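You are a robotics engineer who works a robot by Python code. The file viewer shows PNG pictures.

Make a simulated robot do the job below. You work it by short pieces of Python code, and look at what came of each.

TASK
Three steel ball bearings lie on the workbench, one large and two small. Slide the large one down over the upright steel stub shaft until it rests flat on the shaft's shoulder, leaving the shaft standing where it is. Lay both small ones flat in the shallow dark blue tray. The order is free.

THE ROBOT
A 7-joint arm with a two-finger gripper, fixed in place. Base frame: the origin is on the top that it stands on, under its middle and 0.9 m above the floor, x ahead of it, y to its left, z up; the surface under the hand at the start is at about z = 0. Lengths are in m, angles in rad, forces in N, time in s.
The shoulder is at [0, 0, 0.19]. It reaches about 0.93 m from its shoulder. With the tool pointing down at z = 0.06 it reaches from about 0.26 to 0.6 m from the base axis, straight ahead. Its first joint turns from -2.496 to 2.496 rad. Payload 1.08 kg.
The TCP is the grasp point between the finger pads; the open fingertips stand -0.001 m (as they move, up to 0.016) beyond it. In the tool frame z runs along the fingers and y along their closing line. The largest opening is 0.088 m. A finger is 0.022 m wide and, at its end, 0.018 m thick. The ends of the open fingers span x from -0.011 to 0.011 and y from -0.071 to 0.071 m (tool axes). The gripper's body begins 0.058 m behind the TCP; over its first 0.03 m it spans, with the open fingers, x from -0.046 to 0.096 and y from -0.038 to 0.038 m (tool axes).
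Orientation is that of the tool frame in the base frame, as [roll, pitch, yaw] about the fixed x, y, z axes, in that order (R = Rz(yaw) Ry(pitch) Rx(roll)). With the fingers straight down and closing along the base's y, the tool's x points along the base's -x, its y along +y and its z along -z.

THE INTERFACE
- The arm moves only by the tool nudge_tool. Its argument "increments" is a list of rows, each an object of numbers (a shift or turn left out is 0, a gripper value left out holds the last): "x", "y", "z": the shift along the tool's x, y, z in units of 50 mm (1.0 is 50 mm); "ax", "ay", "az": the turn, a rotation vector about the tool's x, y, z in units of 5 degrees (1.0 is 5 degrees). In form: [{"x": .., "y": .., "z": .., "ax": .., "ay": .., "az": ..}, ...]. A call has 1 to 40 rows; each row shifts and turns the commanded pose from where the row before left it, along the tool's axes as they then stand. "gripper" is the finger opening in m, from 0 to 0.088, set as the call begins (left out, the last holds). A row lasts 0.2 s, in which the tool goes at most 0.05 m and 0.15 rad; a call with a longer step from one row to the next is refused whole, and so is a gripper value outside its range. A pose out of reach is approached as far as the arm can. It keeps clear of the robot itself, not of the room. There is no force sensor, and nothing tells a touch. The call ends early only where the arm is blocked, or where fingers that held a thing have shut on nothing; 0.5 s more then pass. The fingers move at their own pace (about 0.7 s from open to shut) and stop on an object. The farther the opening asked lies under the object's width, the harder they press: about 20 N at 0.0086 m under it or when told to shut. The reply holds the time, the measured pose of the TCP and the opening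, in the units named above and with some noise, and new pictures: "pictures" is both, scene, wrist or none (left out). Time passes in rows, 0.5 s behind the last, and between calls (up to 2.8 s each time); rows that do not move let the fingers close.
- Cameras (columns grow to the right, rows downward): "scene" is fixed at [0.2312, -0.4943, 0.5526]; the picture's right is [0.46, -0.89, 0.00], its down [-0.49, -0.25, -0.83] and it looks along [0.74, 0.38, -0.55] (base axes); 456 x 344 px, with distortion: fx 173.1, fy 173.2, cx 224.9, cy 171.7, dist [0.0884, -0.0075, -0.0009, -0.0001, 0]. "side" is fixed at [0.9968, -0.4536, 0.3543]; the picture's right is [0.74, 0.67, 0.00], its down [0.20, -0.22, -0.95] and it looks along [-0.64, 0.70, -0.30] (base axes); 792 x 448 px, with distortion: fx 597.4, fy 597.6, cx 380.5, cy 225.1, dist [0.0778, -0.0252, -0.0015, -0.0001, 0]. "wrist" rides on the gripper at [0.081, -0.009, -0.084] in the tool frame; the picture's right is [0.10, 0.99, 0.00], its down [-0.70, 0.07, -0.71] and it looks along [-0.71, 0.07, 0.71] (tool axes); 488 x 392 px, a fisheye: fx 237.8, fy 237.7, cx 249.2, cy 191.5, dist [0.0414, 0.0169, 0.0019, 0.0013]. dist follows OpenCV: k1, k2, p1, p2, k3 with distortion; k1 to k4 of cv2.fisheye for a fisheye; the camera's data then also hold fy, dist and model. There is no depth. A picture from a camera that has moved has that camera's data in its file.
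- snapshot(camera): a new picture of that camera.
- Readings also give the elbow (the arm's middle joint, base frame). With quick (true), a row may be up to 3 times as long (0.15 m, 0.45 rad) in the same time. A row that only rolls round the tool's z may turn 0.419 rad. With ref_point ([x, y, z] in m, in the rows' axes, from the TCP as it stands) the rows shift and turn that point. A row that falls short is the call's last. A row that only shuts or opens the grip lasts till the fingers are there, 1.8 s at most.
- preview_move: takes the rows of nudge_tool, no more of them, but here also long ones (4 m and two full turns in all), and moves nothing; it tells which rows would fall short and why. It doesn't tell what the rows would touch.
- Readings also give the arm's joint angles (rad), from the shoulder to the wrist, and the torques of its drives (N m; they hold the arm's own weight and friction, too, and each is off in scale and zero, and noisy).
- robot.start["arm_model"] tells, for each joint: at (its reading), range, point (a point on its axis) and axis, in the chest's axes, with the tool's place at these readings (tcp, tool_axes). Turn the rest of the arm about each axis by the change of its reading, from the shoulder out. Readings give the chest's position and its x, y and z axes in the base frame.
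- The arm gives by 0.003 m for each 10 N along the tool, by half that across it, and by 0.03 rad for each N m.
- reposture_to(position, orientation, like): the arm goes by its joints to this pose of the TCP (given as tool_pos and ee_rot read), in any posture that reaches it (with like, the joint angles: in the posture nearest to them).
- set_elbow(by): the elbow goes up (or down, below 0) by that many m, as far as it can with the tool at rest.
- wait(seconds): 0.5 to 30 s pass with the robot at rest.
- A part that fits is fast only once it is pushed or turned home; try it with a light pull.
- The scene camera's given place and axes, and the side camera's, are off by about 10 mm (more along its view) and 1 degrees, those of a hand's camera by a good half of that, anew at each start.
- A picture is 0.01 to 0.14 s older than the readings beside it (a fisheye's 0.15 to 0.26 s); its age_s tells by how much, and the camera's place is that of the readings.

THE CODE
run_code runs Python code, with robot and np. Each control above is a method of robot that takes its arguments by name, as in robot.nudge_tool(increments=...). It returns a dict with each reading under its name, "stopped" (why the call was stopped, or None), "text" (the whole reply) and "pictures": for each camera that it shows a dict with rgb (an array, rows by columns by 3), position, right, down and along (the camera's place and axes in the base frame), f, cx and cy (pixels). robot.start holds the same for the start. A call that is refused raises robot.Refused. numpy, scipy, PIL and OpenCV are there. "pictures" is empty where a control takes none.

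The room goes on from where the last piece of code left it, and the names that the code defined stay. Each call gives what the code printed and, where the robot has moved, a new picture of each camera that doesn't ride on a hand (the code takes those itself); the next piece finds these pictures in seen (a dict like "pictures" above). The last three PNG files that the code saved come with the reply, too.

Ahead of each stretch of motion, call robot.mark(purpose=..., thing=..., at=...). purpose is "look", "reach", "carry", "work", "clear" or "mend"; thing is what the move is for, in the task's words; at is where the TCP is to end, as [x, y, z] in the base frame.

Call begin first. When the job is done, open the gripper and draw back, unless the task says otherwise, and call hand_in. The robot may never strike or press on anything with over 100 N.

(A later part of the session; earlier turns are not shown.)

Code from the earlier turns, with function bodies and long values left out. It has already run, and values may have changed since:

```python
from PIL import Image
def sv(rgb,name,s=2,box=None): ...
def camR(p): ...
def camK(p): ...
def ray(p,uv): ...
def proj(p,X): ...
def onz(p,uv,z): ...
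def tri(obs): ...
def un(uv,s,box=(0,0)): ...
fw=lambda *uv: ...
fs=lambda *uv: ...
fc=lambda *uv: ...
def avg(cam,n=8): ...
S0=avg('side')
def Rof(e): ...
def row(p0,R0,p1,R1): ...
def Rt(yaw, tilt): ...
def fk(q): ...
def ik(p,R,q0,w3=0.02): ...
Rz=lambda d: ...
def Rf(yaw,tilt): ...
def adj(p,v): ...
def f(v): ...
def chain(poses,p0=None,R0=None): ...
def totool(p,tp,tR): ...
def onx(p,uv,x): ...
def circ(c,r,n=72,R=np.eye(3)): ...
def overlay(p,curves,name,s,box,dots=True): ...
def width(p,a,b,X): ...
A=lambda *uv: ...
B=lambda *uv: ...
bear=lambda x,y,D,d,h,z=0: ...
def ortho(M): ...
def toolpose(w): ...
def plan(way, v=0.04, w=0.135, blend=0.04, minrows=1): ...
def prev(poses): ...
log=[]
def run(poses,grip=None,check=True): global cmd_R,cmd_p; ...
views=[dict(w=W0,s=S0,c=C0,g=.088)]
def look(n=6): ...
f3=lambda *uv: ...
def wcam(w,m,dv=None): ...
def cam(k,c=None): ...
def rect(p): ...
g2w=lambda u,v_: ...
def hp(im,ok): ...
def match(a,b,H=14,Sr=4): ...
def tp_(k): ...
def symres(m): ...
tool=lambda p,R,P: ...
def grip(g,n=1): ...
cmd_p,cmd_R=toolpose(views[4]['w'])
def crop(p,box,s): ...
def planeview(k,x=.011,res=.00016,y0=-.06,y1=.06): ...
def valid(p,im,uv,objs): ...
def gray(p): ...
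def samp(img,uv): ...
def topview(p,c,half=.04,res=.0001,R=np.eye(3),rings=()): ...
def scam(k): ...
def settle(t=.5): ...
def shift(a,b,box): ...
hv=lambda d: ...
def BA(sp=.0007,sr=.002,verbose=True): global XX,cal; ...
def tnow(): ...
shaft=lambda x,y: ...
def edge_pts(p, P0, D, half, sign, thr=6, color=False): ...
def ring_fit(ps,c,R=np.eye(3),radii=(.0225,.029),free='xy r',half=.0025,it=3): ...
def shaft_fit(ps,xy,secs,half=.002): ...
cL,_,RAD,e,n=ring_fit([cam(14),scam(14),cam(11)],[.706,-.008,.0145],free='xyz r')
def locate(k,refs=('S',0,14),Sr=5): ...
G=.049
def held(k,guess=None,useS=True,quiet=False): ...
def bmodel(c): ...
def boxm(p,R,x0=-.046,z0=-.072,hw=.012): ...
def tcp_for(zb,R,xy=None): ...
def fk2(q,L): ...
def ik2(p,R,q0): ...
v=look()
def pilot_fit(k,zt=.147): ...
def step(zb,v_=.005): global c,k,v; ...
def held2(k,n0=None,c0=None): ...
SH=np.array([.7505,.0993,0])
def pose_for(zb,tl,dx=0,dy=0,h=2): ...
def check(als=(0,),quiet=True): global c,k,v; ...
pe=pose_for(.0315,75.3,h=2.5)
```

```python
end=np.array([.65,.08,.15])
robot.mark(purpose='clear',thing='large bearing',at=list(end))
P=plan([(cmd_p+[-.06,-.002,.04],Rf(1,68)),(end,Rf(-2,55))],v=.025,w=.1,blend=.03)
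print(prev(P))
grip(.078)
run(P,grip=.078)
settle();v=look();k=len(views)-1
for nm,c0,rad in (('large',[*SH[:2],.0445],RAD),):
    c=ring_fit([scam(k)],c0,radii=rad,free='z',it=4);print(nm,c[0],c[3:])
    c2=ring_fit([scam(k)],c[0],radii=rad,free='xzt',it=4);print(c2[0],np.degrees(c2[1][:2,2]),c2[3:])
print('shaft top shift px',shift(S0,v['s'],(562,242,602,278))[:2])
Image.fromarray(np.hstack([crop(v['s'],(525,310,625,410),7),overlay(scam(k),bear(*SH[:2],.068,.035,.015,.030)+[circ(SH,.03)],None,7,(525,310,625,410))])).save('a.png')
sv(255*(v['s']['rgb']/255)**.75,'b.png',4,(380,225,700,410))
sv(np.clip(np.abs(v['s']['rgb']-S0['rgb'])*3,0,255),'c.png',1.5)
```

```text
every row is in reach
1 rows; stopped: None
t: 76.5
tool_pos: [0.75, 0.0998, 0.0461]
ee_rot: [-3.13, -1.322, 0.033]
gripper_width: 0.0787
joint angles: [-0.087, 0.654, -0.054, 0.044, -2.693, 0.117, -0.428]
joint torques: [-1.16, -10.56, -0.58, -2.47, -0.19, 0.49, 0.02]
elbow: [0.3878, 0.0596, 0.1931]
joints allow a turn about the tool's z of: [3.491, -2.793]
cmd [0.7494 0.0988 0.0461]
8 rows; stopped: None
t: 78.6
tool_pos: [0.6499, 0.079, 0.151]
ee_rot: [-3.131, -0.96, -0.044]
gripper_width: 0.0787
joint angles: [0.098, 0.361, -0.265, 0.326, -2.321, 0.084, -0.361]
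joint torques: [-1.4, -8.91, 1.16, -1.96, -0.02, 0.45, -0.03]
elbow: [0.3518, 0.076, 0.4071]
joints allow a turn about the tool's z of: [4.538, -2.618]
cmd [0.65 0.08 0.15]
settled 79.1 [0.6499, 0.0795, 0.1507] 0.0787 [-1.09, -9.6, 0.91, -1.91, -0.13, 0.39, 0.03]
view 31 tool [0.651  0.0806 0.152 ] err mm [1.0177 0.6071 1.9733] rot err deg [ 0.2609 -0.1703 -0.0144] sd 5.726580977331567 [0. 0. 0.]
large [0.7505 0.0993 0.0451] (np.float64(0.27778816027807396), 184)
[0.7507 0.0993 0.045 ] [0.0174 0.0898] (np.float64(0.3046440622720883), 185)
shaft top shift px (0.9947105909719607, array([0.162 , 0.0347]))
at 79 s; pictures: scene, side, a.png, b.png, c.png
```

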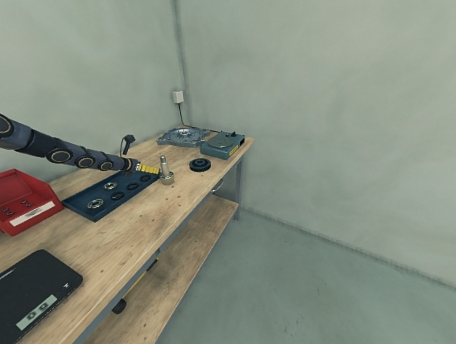

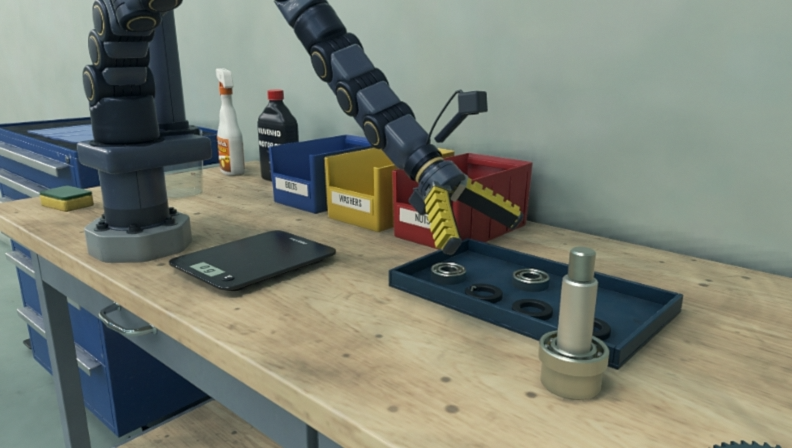

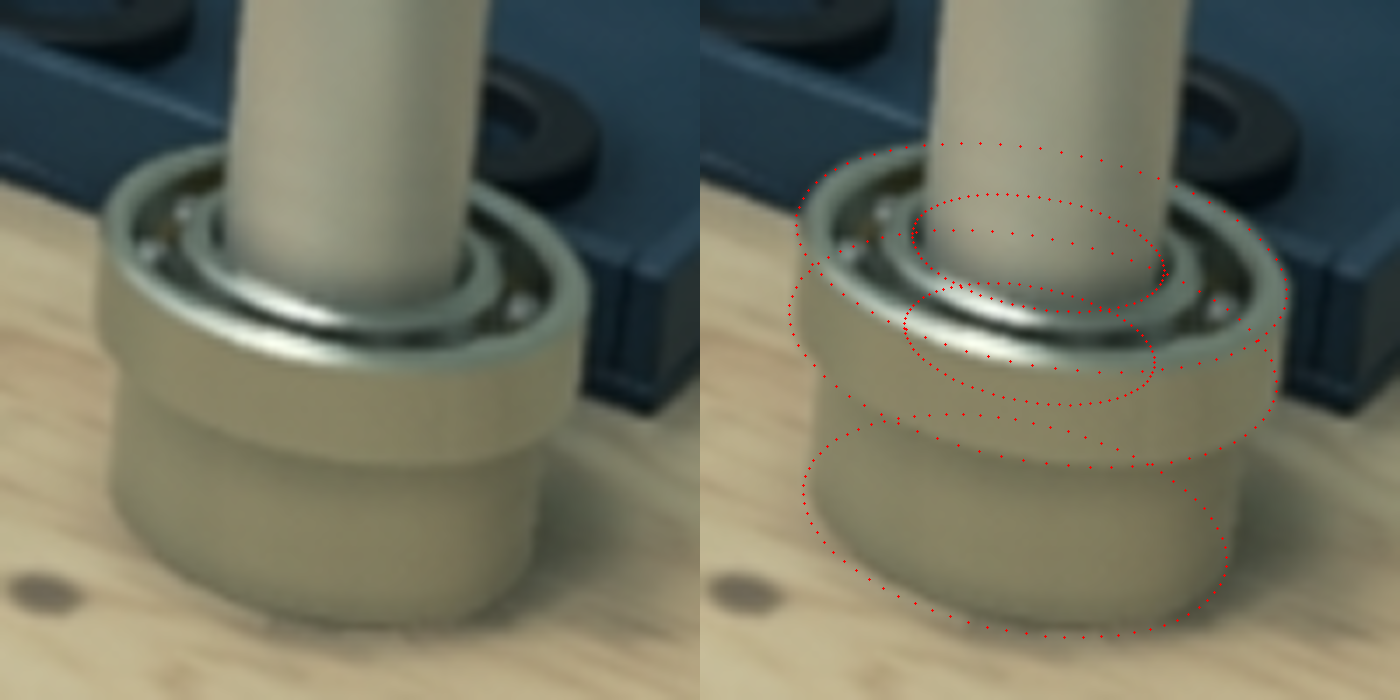

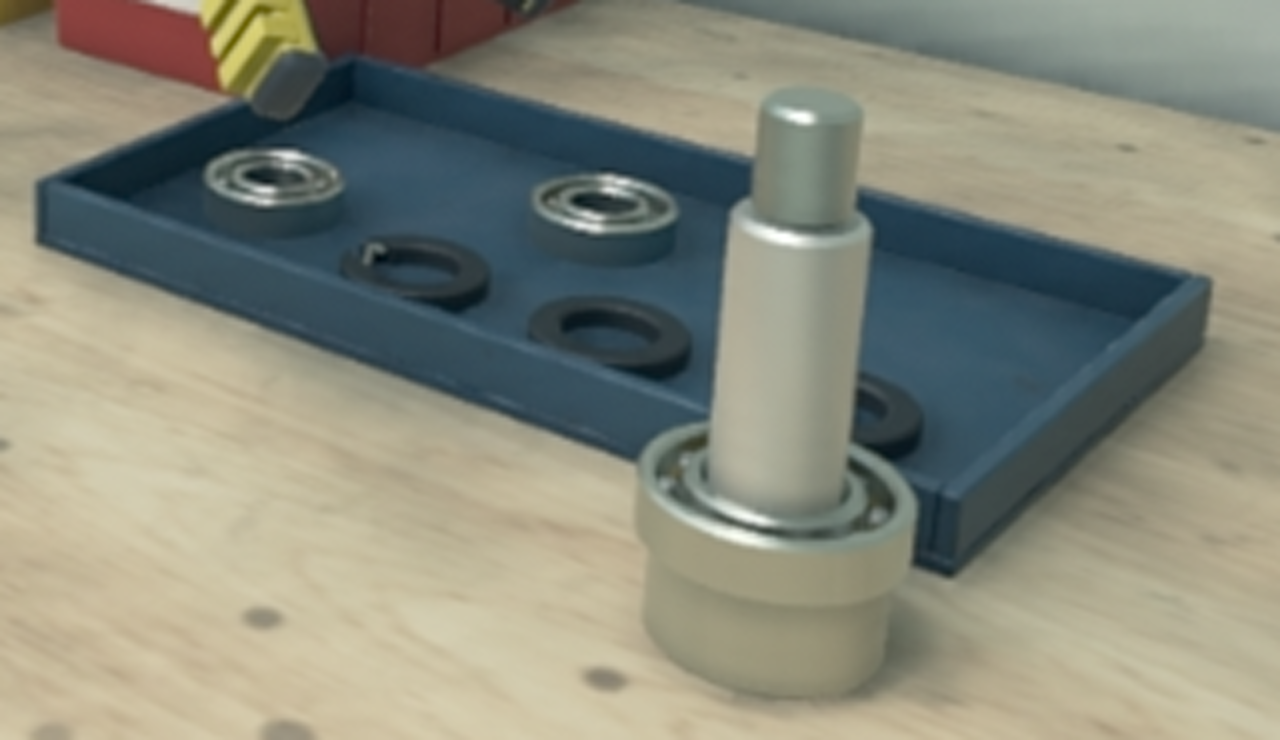

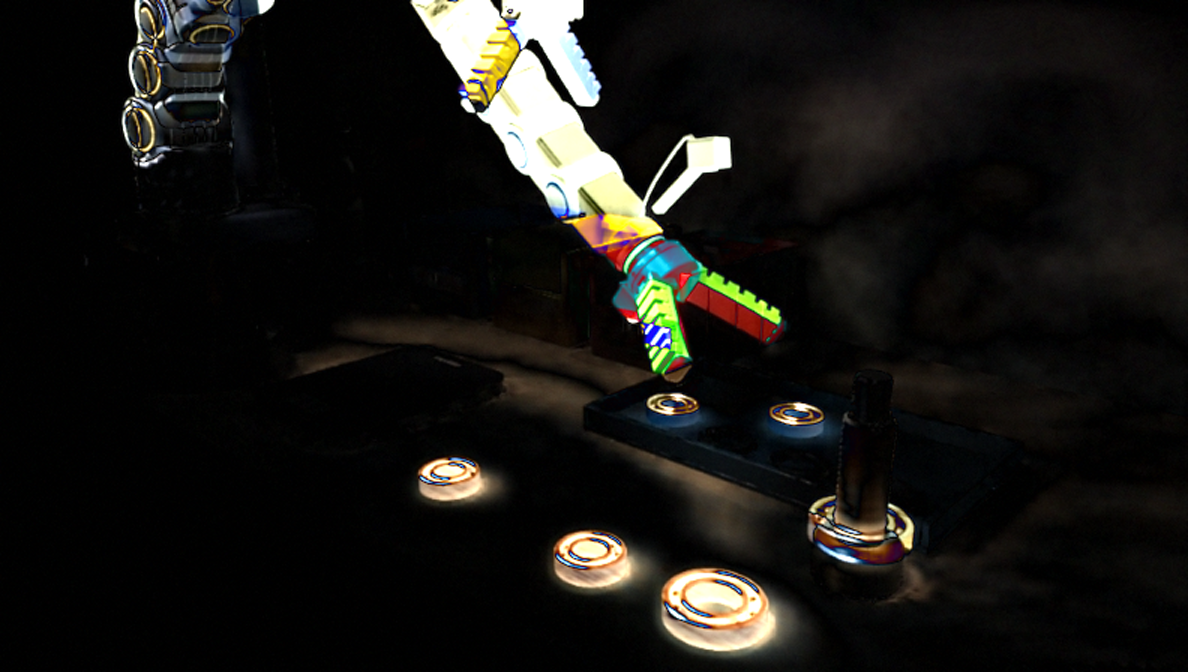

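Request:
hand_in()

```text
Handed in.
```

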